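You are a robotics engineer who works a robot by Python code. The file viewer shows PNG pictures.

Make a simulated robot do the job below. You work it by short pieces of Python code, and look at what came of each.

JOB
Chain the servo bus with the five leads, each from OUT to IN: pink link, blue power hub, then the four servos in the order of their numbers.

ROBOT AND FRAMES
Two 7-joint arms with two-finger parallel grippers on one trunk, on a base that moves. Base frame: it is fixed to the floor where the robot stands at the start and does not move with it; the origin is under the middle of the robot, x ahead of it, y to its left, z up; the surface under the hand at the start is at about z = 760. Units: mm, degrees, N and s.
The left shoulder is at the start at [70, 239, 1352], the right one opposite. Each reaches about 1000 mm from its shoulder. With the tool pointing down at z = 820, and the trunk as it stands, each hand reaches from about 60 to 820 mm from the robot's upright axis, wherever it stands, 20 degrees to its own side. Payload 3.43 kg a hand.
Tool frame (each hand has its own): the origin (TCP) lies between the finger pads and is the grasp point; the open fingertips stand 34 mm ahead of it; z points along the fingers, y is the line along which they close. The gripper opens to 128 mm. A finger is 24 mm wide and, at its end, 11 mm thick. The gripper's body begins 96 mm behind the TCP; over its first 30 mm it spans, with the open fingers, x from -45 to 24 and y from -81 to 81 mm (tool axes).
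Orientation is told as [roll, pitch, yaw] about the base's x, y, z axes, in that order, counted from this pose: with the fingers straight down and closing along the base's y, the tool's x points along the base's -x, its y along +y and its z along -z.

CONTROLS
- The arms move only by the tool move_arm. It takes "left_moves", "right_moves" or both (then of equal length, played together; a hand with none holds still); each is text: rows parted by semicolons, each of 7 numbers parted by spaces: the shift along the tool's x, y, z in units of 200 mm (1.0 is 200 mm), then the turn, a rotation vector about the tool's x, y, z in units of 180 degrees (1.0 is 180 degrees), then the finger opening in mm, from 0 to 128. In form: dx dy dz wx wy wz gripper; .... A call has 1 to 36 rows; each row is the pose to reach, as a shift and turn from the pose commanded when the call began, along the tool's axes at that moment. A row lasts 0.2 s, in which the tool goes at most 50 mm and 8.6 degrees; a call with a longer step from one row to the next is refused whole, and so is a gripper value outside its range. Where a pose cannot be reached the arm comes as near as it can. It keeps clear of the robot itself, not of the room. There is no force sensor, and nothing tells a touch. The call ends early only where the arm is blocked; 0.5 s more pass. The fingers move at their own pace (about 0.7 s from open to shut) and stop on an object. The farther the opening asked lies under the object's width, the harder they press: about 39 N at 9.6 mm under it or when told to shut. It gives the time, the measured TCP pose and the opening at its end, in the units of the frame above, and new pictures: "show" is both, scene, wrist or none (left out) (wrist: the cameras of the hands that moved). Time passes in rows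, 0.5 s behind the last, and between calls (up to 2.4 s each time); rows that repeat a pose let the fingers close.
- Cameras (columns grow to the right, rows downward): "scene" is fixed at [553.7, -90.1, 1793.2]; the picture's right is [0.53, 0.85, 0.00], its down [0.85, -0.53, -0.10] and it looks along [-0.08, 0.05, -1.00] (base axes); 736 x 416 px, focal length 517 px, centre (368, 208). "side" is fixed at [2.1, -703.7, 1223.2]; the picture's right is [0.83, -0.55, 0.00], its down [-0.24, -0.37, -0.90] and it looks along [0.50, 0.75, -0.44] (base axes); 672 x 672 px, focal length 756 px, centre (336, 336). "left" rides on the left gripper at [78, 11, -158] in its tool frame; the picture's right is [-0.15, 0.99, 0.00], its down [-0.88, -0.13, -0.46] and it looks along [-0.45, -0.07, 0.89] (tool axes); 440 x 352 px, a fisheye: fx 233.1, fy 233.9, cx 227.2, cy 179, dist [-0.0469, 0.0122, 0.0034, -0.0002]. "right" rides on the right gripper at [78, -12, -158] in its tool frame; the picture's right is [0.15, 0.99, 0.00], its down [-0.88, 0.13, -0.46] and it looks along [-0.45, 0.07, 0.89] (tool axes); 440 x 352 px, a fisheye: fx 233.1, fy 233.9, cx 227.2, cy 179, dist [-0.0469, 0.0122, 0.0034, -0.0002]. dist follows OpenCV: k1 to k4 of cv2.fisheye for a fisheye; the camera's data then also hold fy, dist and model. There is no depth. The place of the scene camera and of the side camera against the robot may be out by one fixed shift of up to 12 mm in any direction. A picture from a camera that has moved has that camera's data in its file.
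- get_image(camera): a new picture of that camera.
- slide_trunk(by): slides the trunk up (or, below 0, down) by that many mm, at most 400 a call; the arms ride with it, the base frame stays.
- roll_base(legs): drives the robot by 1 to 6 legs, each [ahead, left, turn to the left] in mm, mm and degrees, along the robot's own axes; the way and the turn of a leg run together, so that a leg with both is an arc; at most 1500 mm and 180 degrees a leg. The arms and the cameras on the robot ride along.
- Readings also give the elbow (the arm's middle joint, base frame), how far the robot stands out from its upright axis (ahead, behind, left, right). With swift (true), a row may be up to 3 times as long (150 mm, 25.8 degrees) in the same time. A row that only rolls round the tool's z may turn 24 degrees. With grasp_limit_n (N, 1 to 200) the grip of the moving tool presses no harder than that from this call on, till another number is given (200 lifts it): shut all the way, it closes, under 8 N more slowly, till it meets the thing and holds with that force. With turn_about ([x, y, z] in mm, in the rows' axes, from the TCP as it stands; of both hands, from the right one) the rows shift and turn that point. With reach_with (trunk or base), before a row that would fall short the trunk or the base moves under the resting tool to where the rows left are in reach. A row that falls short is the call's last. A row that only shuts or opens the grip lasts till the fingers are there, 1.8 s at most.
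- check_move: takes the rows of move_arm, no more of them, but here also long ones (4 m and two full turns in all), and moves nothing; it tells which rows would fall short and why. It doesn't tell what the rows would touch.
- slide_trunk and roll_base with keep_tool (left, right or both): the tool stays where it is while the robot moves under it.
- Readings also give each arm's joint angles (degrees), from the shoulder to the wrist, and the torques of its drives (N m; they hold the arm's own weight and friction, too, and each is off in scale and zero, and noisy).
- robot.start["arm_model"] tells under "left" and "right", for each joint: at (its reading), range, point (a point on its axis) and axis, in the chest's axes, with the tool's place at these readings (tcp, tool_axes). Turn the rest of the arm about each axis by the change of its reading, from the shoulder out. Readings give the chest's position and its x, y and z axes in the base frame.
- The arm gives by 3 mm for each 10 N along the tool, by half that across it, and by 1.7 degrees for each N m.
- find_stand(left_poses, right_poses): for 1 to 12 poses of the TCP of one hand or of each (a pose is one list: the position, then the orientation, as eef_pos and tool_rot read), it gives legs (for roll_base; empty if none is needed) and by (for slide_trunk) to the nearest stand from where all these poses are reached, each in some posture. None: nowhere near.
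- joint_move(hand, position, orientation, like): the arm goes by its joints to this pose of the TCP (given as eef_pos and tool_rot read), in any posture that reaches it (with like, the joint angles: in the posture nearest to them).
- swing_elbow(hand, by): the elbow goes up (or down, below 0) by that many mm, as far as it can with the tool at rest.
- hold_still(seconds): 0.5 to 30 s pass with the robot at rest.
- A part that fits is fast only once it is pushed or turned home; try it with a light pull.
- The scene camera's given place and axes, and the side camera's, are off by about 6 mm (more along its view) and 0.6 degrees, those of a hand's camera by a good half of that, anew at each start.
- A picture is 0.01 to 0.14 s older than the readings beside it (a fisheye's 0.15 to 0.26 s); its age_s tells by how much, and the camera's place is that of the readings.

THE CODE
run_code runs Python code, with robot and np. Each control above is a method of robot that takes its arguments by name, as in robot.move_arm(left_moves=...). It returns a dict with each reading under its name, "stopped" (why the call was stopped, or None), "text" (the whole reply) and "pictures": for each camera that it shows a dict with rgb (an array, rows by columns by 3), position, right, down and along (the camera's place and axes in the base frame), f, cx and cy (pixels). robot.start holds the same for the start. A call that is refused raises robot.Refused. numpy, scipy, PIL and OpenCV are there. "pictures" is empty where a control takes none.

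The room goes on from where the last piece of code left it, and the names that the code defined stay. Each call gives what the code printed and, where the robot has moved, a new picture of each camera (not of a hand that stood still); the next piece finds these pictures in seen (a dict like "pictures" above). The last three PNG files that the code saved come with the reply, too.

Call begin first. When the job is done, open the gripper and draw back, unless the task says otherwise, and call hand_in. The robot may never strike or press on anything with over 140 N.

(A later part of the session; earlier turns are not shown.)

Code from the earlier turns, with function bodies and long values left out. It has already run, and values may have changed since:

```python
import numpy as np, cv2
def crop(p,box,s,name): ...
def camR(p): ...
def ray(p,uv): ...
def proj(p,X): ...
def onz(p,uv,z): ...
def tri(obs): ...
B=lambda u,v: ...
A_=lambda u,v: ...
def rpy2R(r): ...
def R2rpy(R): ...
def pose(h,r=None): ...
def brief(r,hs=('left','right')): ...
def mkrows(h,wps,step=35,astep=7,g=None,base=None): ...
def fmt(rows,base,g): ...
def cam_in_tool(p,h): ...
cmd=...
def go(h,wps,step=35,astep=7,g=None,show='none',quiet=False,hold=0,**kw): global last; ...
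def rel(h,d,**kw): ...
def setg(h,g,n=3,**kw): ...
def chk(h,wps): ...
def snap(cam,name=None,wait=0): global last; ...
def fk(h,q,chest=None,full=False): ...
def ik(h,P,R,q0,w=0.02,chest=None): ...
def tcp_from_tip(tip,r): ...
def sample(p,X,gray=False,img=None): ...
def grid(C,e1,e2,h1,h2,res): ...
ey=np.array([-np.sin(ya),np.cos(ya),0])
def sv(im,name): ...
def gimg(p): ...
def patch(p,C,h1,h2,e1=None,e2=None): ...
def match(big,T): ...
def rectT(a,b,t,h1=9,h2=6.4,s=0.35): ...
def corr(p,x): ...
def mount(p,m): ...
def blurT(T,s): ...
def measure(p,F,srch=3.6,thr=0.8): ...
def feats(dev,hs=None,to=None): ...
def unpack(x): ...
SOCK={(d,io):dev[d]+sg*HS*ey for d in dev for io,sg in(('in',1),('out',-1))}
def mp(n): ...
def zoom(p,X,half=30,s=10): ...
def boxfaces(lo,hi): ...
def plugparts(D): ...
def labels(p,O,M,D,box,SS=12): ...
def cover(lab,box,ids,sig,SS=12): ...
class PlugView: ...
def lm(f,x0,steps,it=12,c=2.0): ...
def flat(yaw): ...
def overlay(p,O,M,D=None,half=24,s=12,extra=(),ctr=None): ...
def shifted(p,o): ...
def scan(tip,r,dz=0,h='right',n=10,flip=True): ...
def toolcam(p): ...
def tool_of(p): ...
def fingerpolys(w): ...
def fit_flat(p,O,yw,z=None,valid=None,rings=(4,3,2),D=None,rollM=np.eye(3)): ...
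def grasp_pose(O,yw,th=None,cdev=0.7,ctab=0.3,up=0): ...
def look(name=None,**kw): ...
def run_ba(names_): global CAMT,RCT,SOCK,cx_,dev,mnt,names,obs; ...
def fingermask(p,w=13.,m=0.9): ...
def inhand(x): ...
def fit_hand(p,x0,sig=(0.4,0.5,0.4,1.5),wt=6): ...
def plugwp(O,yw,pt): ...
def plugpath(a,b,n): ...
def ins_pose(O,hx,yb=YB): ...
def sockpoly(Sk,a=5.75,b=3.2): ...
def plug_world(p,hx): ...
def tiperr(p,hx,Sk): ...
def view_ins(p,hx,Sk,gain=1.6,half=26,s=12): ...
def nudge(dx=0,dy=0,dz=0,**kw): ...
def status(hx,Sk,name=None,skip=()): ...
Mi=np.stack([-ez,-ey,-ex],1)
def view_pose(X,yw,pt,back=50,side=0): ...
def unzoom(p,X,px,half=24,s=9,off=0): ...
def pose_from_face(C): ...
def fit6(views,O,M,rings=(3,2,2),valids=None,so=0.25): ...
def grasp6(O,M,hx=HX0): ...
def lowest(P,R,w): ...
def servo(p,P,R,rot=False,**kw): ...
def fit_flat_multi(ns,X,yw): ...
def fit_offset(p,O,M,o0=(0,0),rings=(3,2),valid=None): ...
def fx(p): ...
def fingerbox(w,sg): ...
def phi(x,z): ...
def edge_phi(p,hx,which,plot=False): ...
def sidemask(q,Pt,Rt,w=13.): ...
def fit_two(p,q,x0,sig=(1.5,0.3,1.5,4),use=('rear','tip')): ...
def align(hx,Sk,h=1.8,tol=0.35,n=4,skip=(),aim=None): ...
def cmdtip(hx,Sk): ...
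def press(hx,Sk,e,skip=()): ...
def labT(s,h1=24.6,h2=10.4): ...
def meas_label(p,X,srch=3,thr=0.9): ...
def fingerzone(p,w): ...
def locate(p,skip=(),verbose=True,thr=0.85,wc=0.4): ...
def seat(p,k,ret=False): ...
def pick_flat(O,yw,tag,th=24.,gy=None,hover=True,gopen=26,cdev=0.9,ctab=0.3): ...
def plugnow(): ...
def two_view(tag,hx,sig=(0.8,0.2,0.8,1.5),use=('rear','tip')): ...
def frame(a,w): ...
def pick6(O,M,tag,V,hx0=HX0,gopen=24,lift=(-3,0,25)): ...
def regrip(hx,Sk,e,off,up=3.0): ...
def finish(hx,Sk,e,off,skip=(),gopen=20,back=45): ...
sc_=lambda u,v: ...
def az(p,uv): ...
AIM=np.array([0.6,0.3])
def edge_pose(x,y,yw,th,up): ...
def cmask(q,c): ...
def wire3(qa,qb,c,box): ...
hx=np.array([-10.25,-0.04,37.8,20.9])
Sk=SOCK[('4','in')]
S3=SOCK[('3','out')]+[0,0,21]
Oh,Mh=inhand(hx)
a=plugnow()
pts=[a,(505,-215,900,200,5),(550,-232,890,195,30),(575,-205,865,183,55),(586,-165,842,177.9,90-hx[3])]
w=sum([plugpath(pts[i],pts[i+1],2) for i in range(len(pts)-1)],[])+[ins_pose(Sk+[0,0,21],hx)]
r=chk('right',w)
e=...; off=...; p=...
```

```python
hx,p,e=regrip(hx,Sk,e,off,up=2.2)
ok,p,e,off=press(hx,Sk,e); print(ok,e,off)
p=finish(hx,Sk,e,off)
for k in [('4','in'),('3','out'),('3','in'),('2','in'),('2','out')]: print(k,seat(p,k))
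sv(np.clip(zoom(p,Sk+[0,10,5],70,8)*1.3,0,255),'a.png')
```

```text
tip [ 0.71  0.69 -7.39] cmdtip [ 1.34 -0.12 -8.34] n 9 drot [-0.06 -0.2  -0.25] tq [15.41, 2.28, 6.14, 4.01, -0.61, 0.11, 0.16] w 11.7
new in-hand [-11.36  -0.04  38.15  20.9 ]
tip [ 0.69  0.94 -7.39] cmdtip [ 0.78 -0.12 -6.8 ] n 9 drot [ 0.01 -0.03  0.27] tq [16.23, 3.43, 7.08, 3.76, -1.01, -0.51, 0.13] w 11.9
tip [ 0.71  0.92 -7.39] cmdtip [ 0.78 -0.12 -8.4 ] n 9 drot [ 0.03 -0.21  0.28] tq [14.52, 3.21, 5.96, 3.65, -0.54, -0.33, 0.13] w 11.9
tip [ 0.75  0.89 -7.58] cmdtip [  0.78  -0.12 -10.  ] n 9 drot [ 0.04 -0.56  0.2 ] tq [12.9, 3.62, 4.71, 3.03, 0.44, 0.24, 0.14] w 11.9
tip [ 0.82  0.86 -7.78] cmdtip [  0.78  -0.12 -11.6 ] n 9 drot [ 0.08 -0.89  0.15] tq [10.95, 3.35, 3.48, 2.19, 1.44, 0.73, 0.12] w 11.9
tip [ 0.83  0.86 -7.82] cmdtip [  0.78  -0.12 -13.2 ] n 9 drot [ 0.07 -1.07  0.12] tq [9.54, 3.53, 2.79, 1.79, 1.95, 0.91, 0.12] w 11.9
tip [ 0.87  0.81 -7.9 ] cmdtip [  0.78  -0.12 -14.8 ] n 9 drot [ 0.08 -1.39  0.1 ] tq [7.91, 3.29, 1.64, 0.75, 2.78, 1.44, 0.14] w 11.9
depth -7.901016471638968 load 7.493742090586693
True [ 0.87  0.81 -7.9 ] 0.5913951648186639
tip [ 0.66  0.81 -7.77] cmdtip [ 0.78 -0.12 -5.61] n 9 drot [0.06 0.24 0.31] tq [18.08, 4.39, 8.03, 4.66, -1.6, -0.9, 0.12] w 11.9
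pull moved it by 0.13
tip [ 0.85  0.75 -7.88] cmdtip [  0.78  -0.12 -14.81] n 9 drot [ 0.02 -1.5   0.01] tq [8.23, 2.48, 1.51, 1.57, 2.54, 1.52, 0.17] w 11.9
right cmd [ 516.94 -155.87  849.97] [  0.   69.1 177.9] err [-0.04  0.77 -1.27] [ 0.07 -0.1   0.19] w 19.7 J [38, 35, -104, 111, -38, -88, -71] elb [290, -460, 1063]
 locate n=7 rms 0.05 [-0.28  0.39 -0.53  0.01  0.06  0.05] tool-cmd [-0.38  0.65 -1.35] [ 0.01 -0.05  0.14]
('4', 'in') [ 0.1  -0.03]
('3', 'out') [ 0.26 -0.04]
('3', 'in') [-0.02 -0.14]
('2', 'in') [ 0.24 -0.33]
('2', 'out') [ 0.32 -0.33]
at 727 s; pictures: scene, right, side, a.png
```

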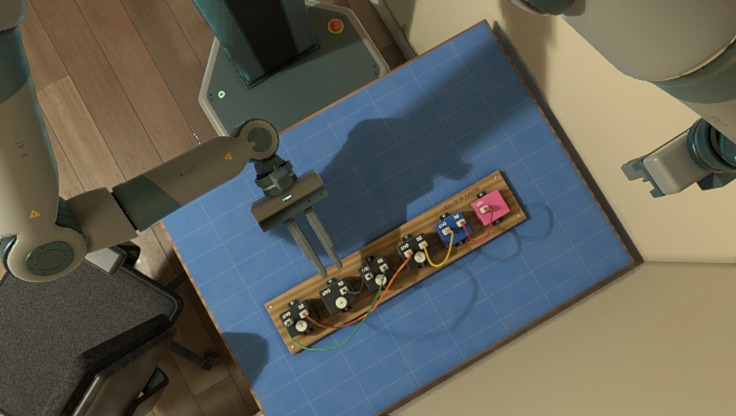

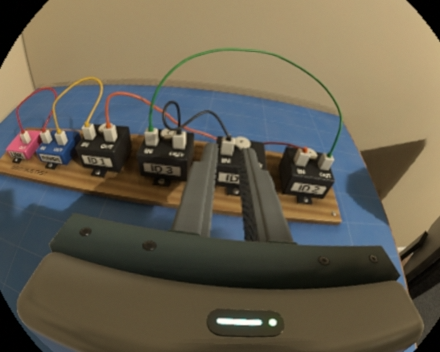

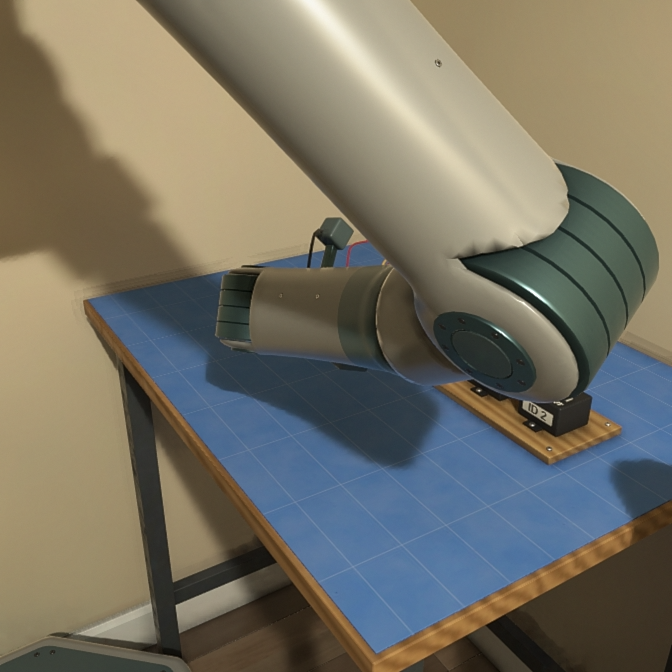

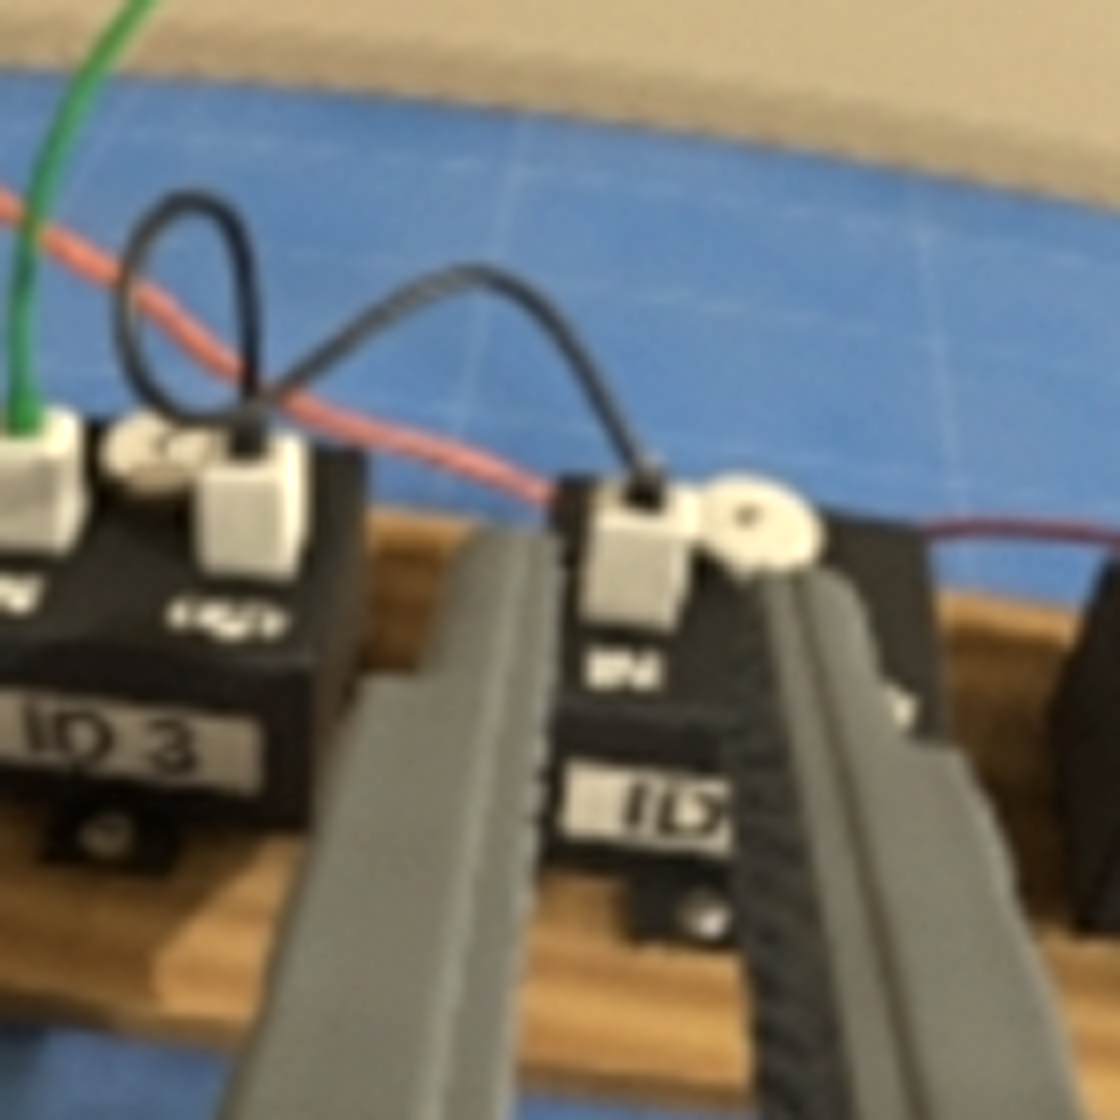

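```python
keys=[('link','out'),('pw','in'),('pw','out'),('1','in'),('1','out'),('3','in'),('3','out'),('4','in'),('2','in'),('2','out')]
def front(S,back=40,up=6,pt=66):
    R=rpy2R((0,pt,177.9)); return np.array(S,float)+[0,0,up]-R@np.array([-11.5,0,38.5+back]),R
go('right',[(cmd['right'][0]+[-25,0,10],None)],step=15,quiet=True)
Sm=(SOCK[('pw','in')]+SOCK[('pw','out')])/2
w=[front(SOCK[('1','out')],75,15),front(Sm,70,12),front(Sm,42,5)]
r=chk('right',w)
go('right',w,step=25,g=70)
p=look('v_pw')
for k in keys[:5]: print(k,seat(p,k))
ims=[np.clip(zoom(p,Sm+[0,0,6],40,11).astype(float)*1.4,0,255)]
ims.append(np.clip(overlay(p,SOCK[('pw','in')],Mi,half=20,s=22).astype(float)*1.4,0,255))
sv(np.hstack(ims),'a.png')
```

```text
every row is in reach
right cmd [529.77  83.43 840.86] [  0.   66.  177.9] err [ 1.53  0.47 -1.26] [-0.2   0.11  0.04] w 70.3 J [36, 4, -99, 90, -30, -93, -80] elb [318, -235, 1015]
 locate n=3 rms 0.07 [-0.54  0.49 -0.61 -0.03  0.09  0.15] tool-cmd [ 0.52  1.22 -1.28] [-0.16  0.12  0.18]
('link', 'out') [0.46 0.05]
('pw', 'in') [ 0.51 -0.27]
('pw', 'out') [ 0.66 -0.21]
('1', 'in') [ 0.4  -0.48]
('1', 'out') [ 0.39 -0.19]
at 732 s; pictures: scene, right, side, a.png
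```

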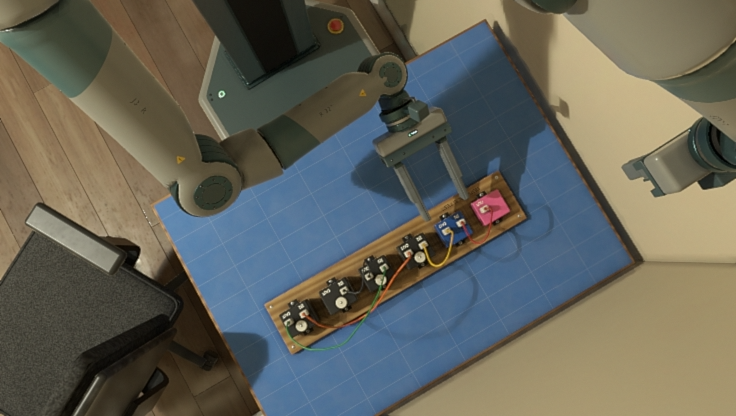

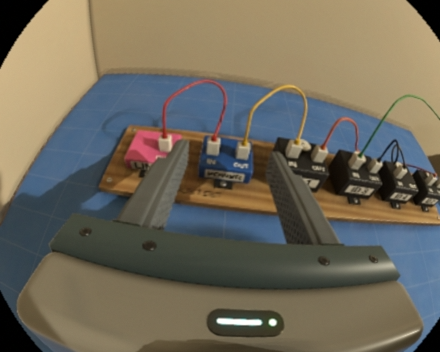

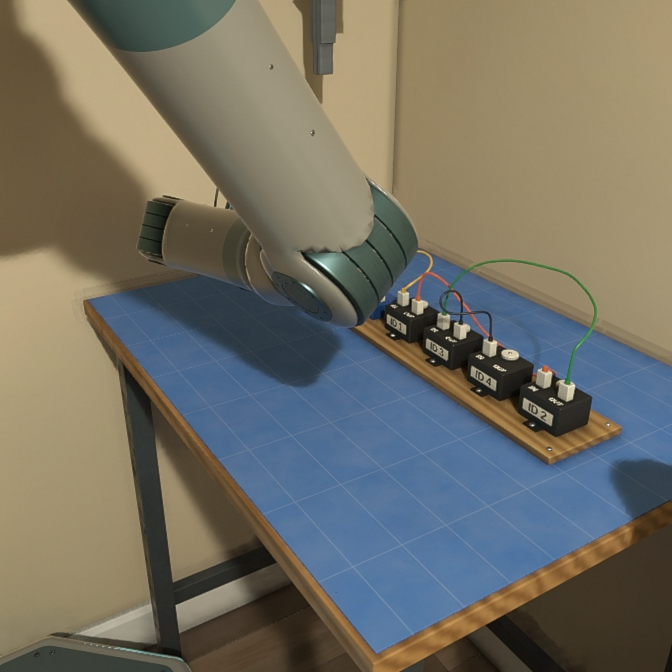

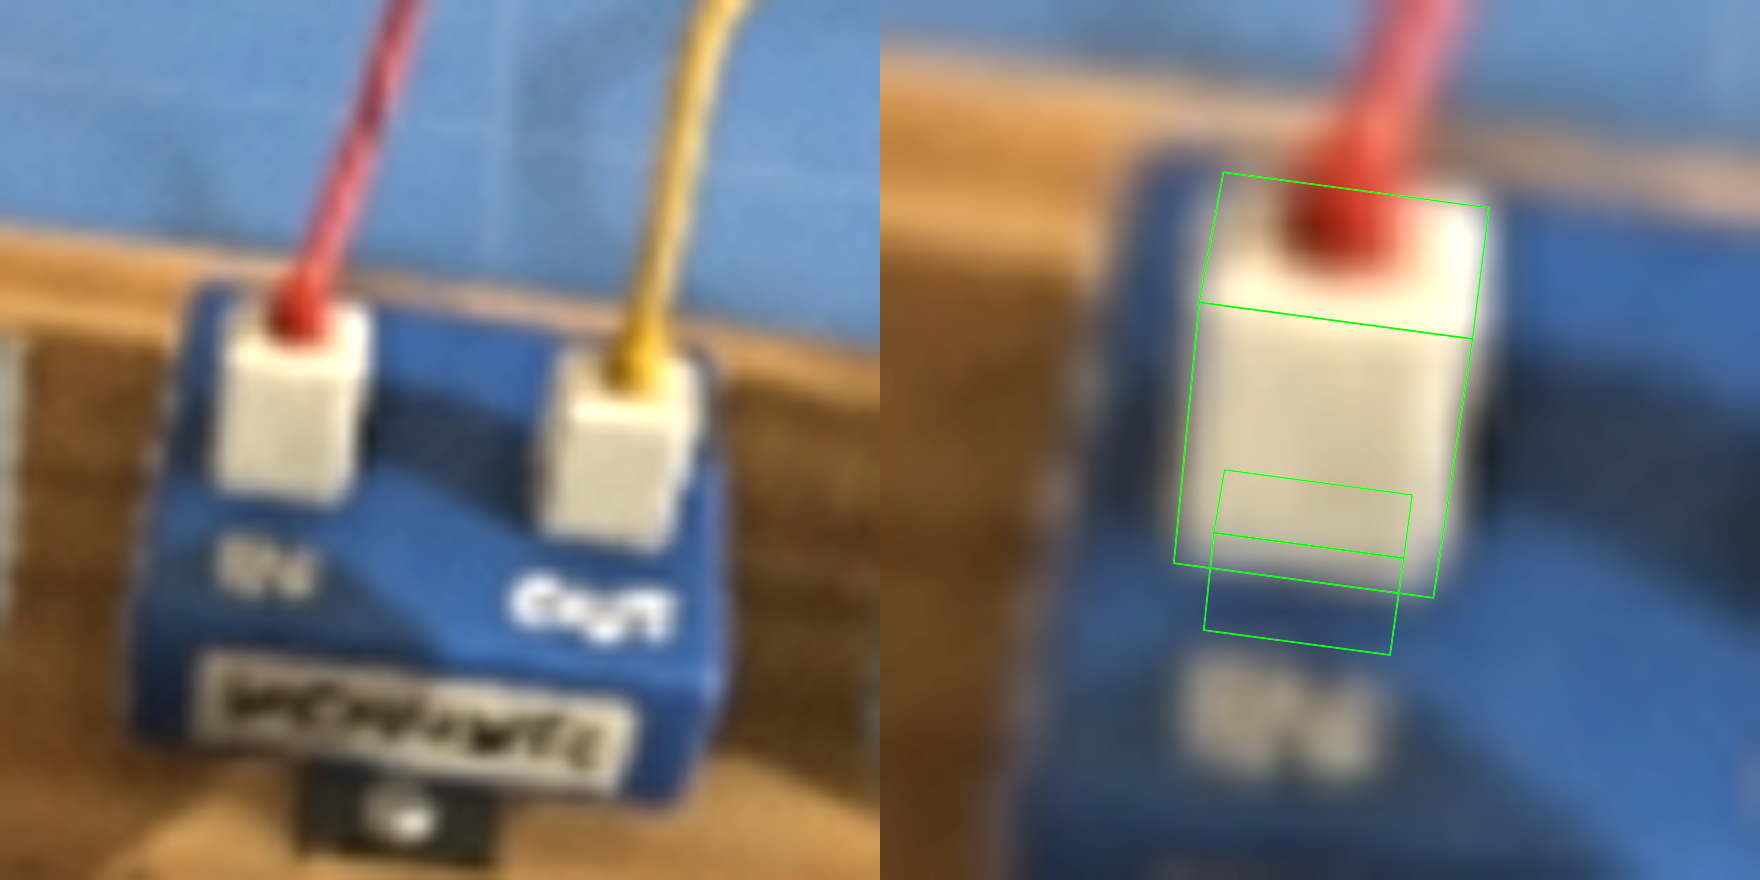

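```python
def repress(key):
    Sk=SOCK[key]; h=np.array([-12.6,-0.05,38.4,24.0]); P,R=ins_pose(Sk+[0.5,0.2,0],h)
    go('right',[(P-45*R[:,2]+[0,0,3],R)],step=15,g=21,hold=3,quiet=True)
    p=look(verbose=False); servo(p,P-18*R[:,2]+[0,0,1],R,step=8,quiet=True)
    p=look(verbose=False); Pt,Rt=tool_of(p); print('before',seat(p,key),'lateral',(P-Pt)@ey)
    servo(p,P,R,step=5,quiet=True,g=18)
    p,e=status(h,Sk); d=np.array([0.5,0.3,-7])-e
    if np.abs(d).max()>0.6: nudge(*(0.7*d)); p,e=status(h,Sk)
    setg('right',0,4,quiet=True); p,e=status(h,Sk)
    ok,p,e,off=press(h,Sk,e)
    p=finish(h,Sk,e,off); print('after',seat(p,key)); return p
p=repress(('pw','in'))
sv(np.clip(zoom(p,Sm+[0,0,6],50,10).astype(float)*1.4,0,255),'a.png')
```

```text
before [ 0.46 -0.7 ] lateral 1.1922860364320884
tip [ 0.56  1.4  -7.89] cmdtip [ 1.19 -0.37 -5.18] n 4 drot [-0.01  0.02 -0.  ] tq [17.47, -7.17, 6.75, 5.01, -1.11, -0.34, 0.13] w 17.8
tip [ 0.48 -0.11 -6.89] cmdtip [ 1.14 -1.14 -4.56] n 4 drot [-0.02  0.04 -0.04] tq [17.16, -7.85, 6.67, 4.46, -1.08, -0.36, 0.1] w 17.8
tip [ 0.37  0.22 -6.73] cmdtip [ 1.14 -1.14 -4.56] n 4 drot [-0.08  0.04 -0.11] tq [17.14, -8.28, 6.53, 5.01, -1.09, 0.04, 0.21] w 11.5
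tip [ 0.36  0.27 -6.73] cmdtip [ 1.14 -1.14 -6.16] n 4 drot [-0.06 -0.24 -0.12] tq [15.61, -7.26, 5.86, 3.91, -0.24, 0.42, 0.18] w 11.5
tip [ 0.47  0.25 -6.86] cmdtip [ 1.14 -1.14 -7.76] n 4 drot [-0.07 -0.3  -0.19] tq [14.81, -6.99, 5.58, 3.29, 0.31, 0.6, 0.16] w 11.5
tip [ 0.48  0.27 -6.96] cmdtip [ 1.14 -1.14 -9.36] n 4 drot [-0.04 -0.47 -0.17] tq [13.64, -6.66, 5.03, 3.31, 0.74, 0.78, 0.2] w 11.5
tip [ 0.53  0.33 -7.04] cmdtip [  1.14  -1.14 -10.96] n 4 drot [-0.03 -0.67 -0.19] tq [12.79, -6.01, 4.55, 2.25, 1.19, 0.98, 0.23] w 11.5
depth -7.035146606534681 load 6.09928103735308
tip [ 0.4   0.3  -6.81] cmdtip [ 1.14 -1.14 -3.16] n 4 drot [-0.02  0.52  0.02] tq [21.98, -8.82, 8.74, 5.76, -2.6, -0.61, 0.04] w 11.5
pull moved it by 0.22
tip [ 0.54  0.39 -7.03] cmdtip [  1.14  -1.14 -12.36] n 4 drot [ 0.08 -0.84 -0.15] tq [13.24, -5.21, 5.23, 1.89, 1.24, 0.79, 0.23] w 11.5
right cmd [529.25  98.3  843.39] [  0.   66.  177.9] err [ 0.05  0.3  -2.69] [-0.29 -0.19  0.06] w 19.9 J [36, 2, -99, 88, -30, -93, -80] elb [316, -226, 1013]
 locate n=3 rms 0.06 [-0.24  0.35 -0.39  0.01  0.05  0.03] tool-cmd [-0.46  0.23 -1.99] [-0.18 -0.05  0.04]
after [ 0.75 -0.49]
at 751 s; pictures: scene, right, side, a.png
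```

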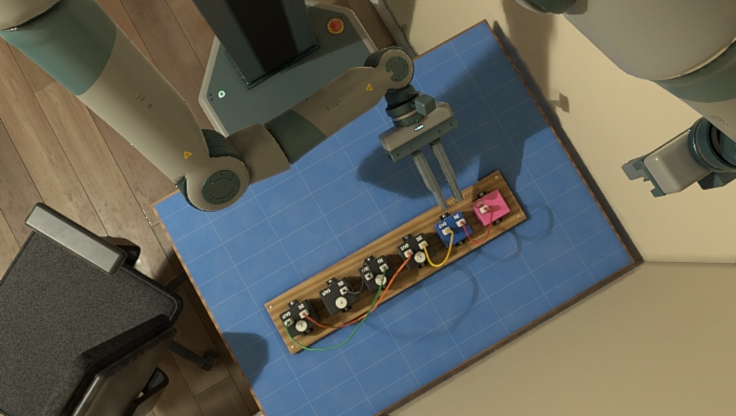

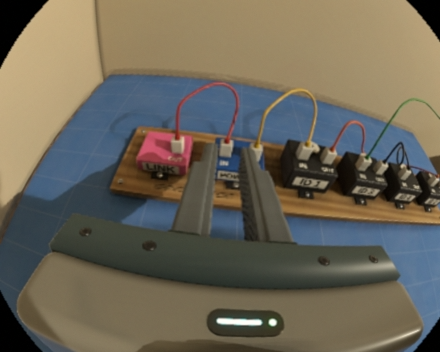

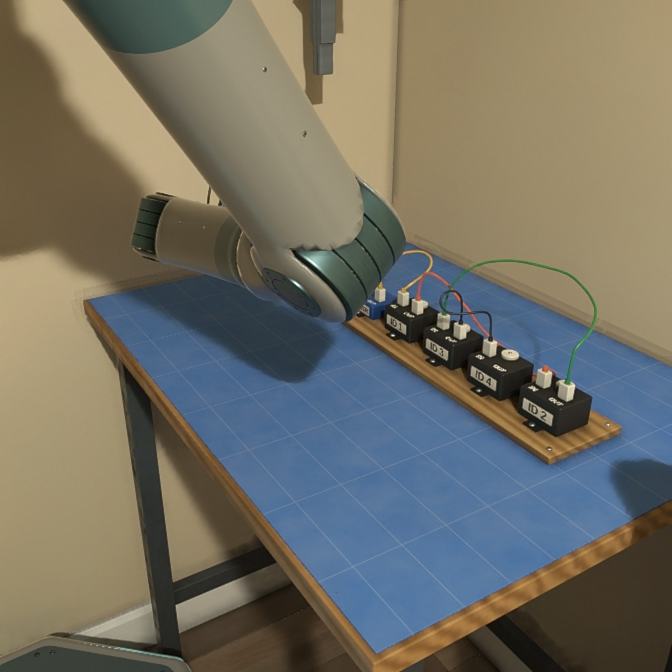

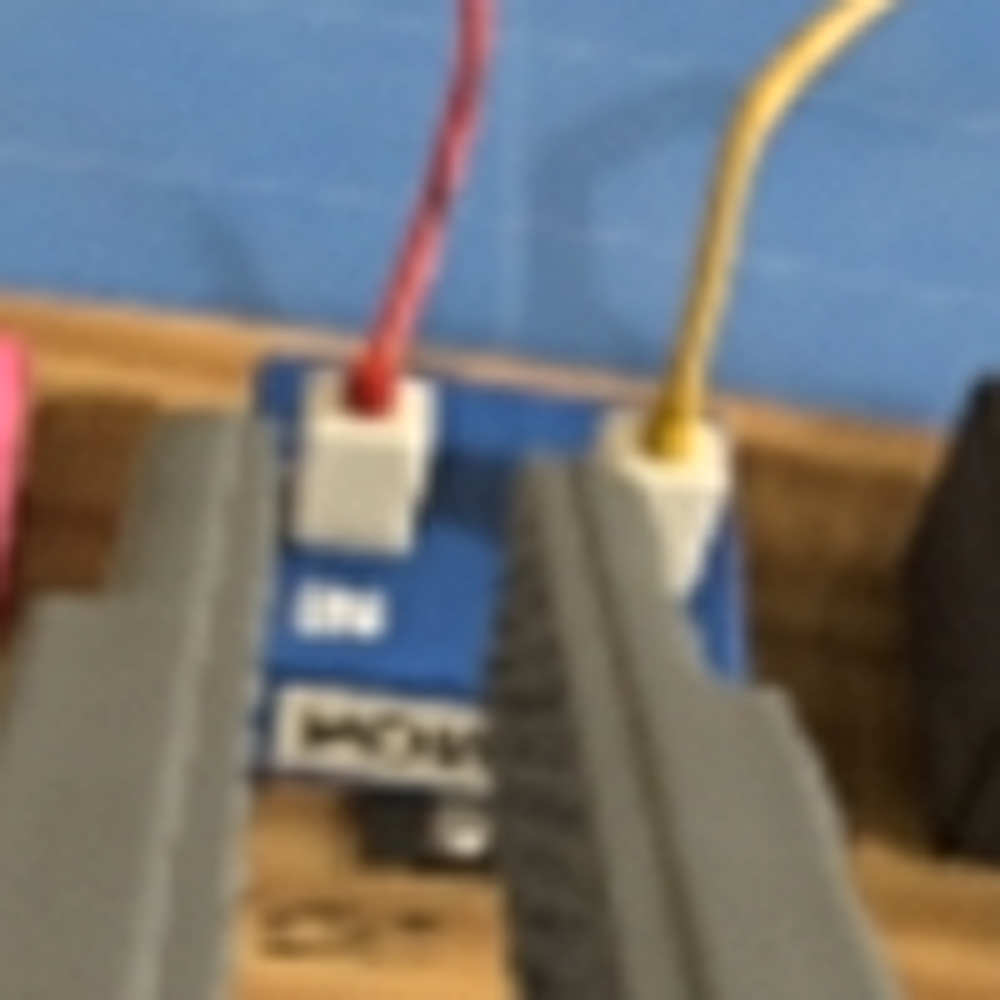

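```python
go('right',[front(SOCK[('pw','in')],62,10)],step=15,quiet=True)
w=[front(SOCK[('link','out')]+[0,-15,0],55,8)]
r=chk('right',w); go('right',w,step=20,g=70,quiet=True); pa=look('v_link')
print([(k,seat(pa,k).round(2).tolist()) for k in keys[:3]])
w=[front(SOCK[('pw','out')],80,20),front(SOCK[('3','out')],85,15),front(SOCK[('2','in')]+[0,-16,0],75,12),front(SOCK[('2','in')]+[0,-16,0],48,6)]
r=chk('right',w)
if 'every row' in r['text']:
    go('right',w,step=30); pb=look('v_2')
    print([(k,seat(pb,k).round(2).tolist()) for k in keys[7:]])
    sv(np.clip(np.hstack([zoom(pa,SOCK[('link','out')]+[0,-10,6],45,10),zoom(pb,SOCK[('2','in')]+[0,-16,6],45,10)]).astype(float)*1.3,0,255),'a.png')
```

```text
every row is in reach
 locate n=2 rms 0.02 [-0.11  0.6  -0.65  0.03  0.04  0.06] tool-cmd [-0.22  0.87 -2.47] [-0.17 -0.08  0.07]
[(('link', 'out'), [0.93, -0.54]), (('pw', 'in'), [1.15, -0.22]), (('pw', 'out'), [1.12, -0.24])]
every row is in reach
right cmd [ 512.3  -256.71  858.54] [  0.   66.  177.9] err [-1.1   1.21 -0.34] [-0.21 -0.19  0.04] w 69.8 J [39, 49, -105, 116, -38, -80, -68] elb [259, -539, 1120]
 locate n=4 rms 0.14 [-0.62 -0.24 -0.34 -0.05  0.06  0.03] tool-cmd [-1.27  0.44 -1.13] [-0.18 -0.03  0.02]
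[(('4', 'in'), [-0.19, 0.13]), (('2', 'in'), [-0.24, -0.4]), (('2', 'out'), [0.22, -0.16])]
at 759 s; pictures: scene, right, side, a.png
```

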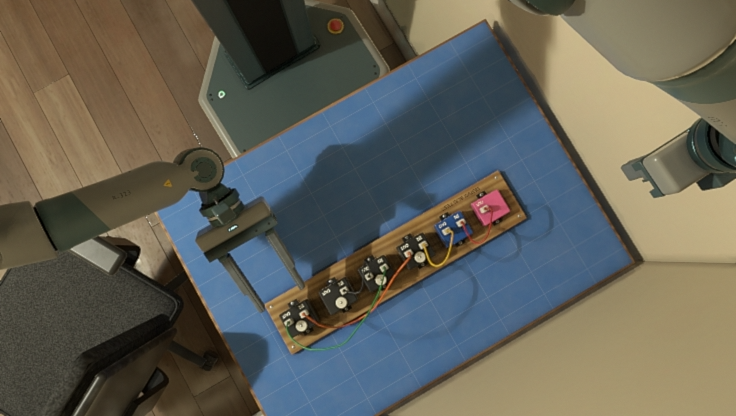

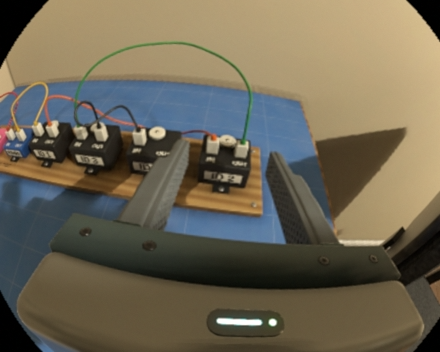

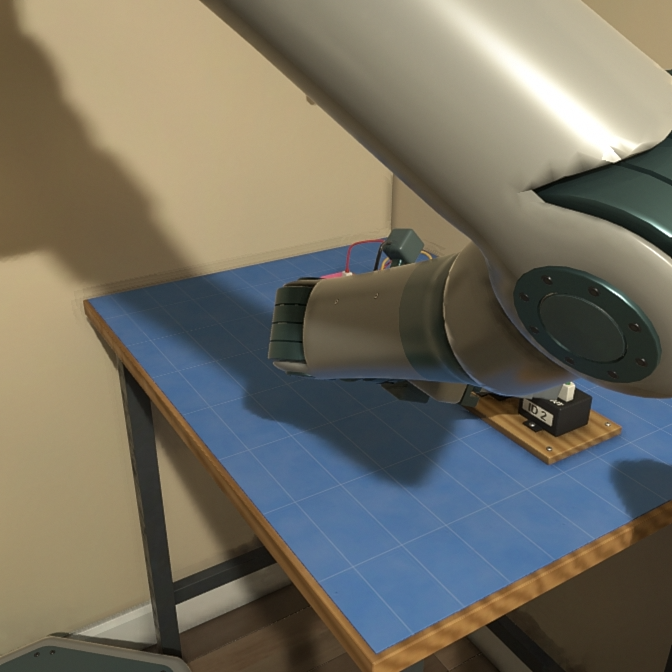

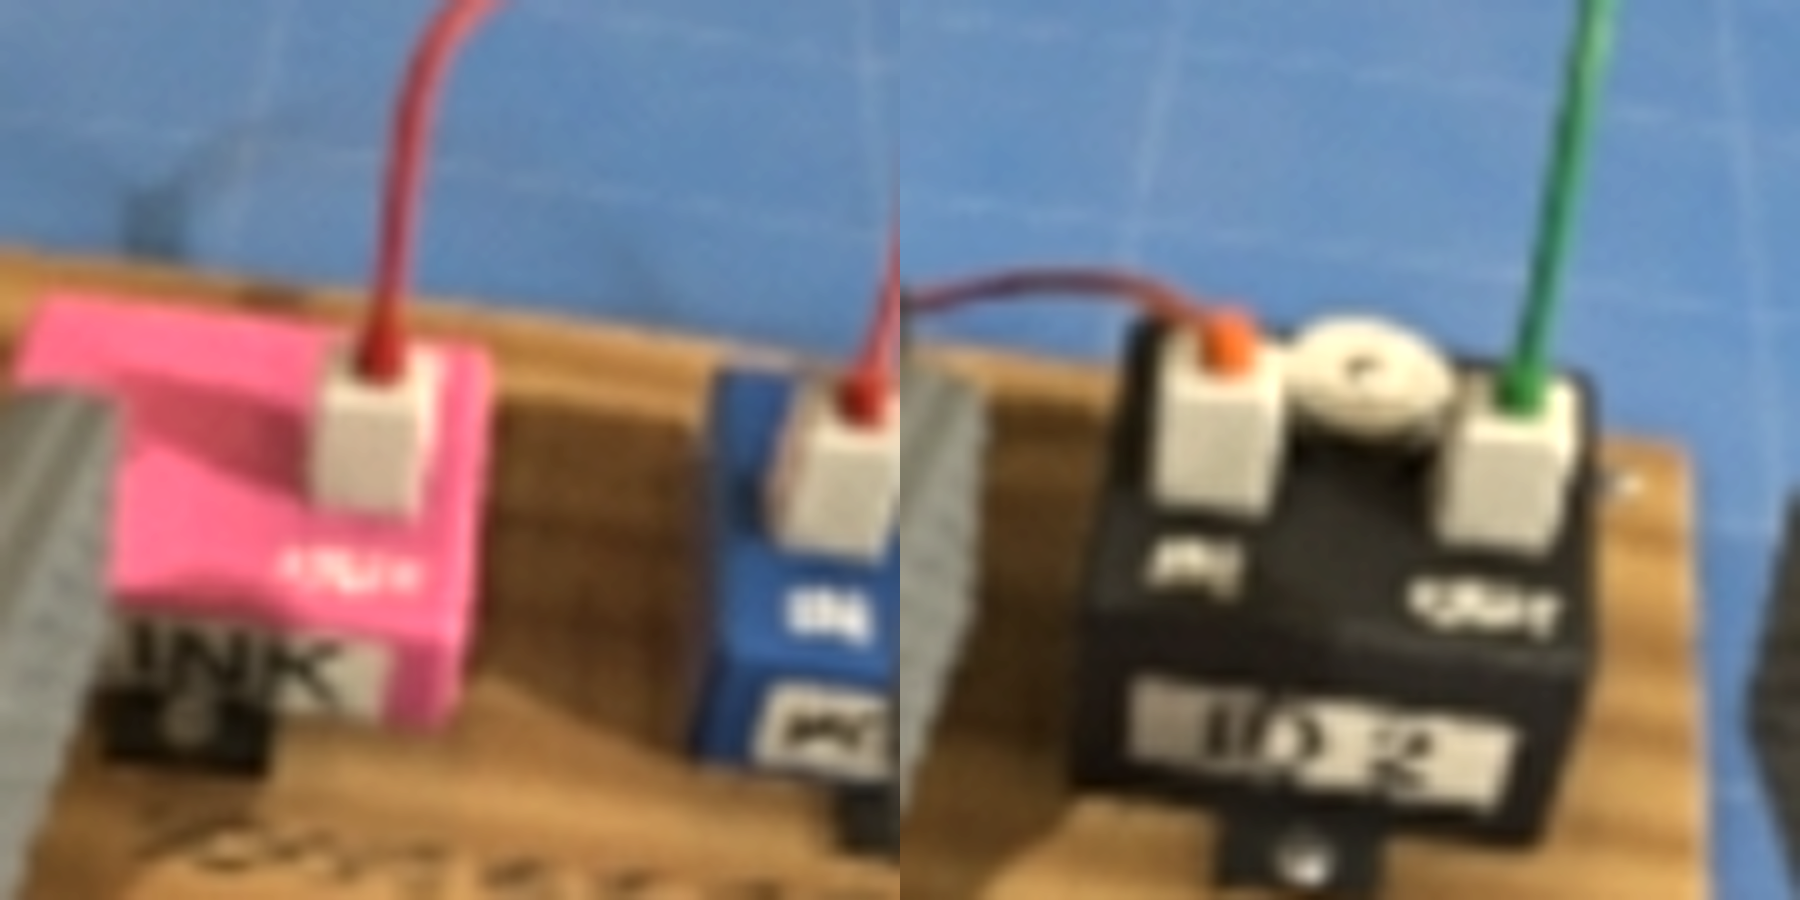

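```python
w=[(cmd['right'][0]+[-45,30,35],None),((420,-120,960),(0,40,178)),((390,-50,1010),(0,20,178))]
r=chk('right',w)
if 'every row' in r['text']:
    go('right',w,step=30,astep=6); setg('right',110,4)
    last=robot.hold_still(seconds=3)
    p=look('final'); sd=fx(snap('side')); sc=fx(snap('scene'))
    for k in keys: print(k,'hand',seat(p,k).round(2),'side',seat(sd,k).round(2))
    crop(sd,(290,225,640,470),4.5,'a.png'); crop(sc,(250,150,540,370),5,'b.png'); crop(p,(60,40,400,190),5,'c.png')
    print(last['right_gripper_width'],last['left_gripper_width'],pose('left')[0])
```

```text
every row is in reach
right cmd [ 390.  -50. 1010.] [  0.  20. 178.] err [-1.4  1.4 -3.2] [-0.1  -0.3  -0.03] w 69.8 J [60, 19, -90, 140, 45, -114, -66] elb [431, -350, 1158]
right cmd [ 390.  -50. 1010.] [  0.  20. 178.] err [ 0.2 -0.2 -3.1] [-0.19 -0.19 -0.07] w 110.0 J [60, 19, -90, 140, 45, -114, -67] elb [430, -349, 1160]
 locate n=0 rms 0.00 [0. 0. 0. 0. 0. 0.] tool-cmd [-0.57  0.14 -2.02] [-0.08 -0.11 -0.04]
('link', 'out') hand [-2.5   0.06] side [ 2.43 -0.03]
('pw', 'in') hand [ 5.17 -0.7 ] side [1.33 0.22]
('pw', 'out') hand [ 4.76 -0.34] side [0.41 0.33]
('1', 'in') hand [ 3.69 -0.48] side [-0.12 -0.28]
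('1', 'out') hand [ 4.12 -0.25] side [-0.06  0.36]
('3', 'in') hand [ 3.76 -0.1 ] side [-0.16  0.02]
('3', 'out') hand [3.68 0.24] side [-0.02  0.37]
('4', 'in') hand [3.82 0.81] side [-0.07  0.58]
('2', 'in') hand [4.56 1.42] side [ 0.08 -0.04]
('2', 'out') hand [4.74 1.34] side [0.25 0.27]
110.0 0.0 [ 653.3  288.4 1102.2]
at 768 s; pictures: scene, right, side, a.png, b.png, c.png
```

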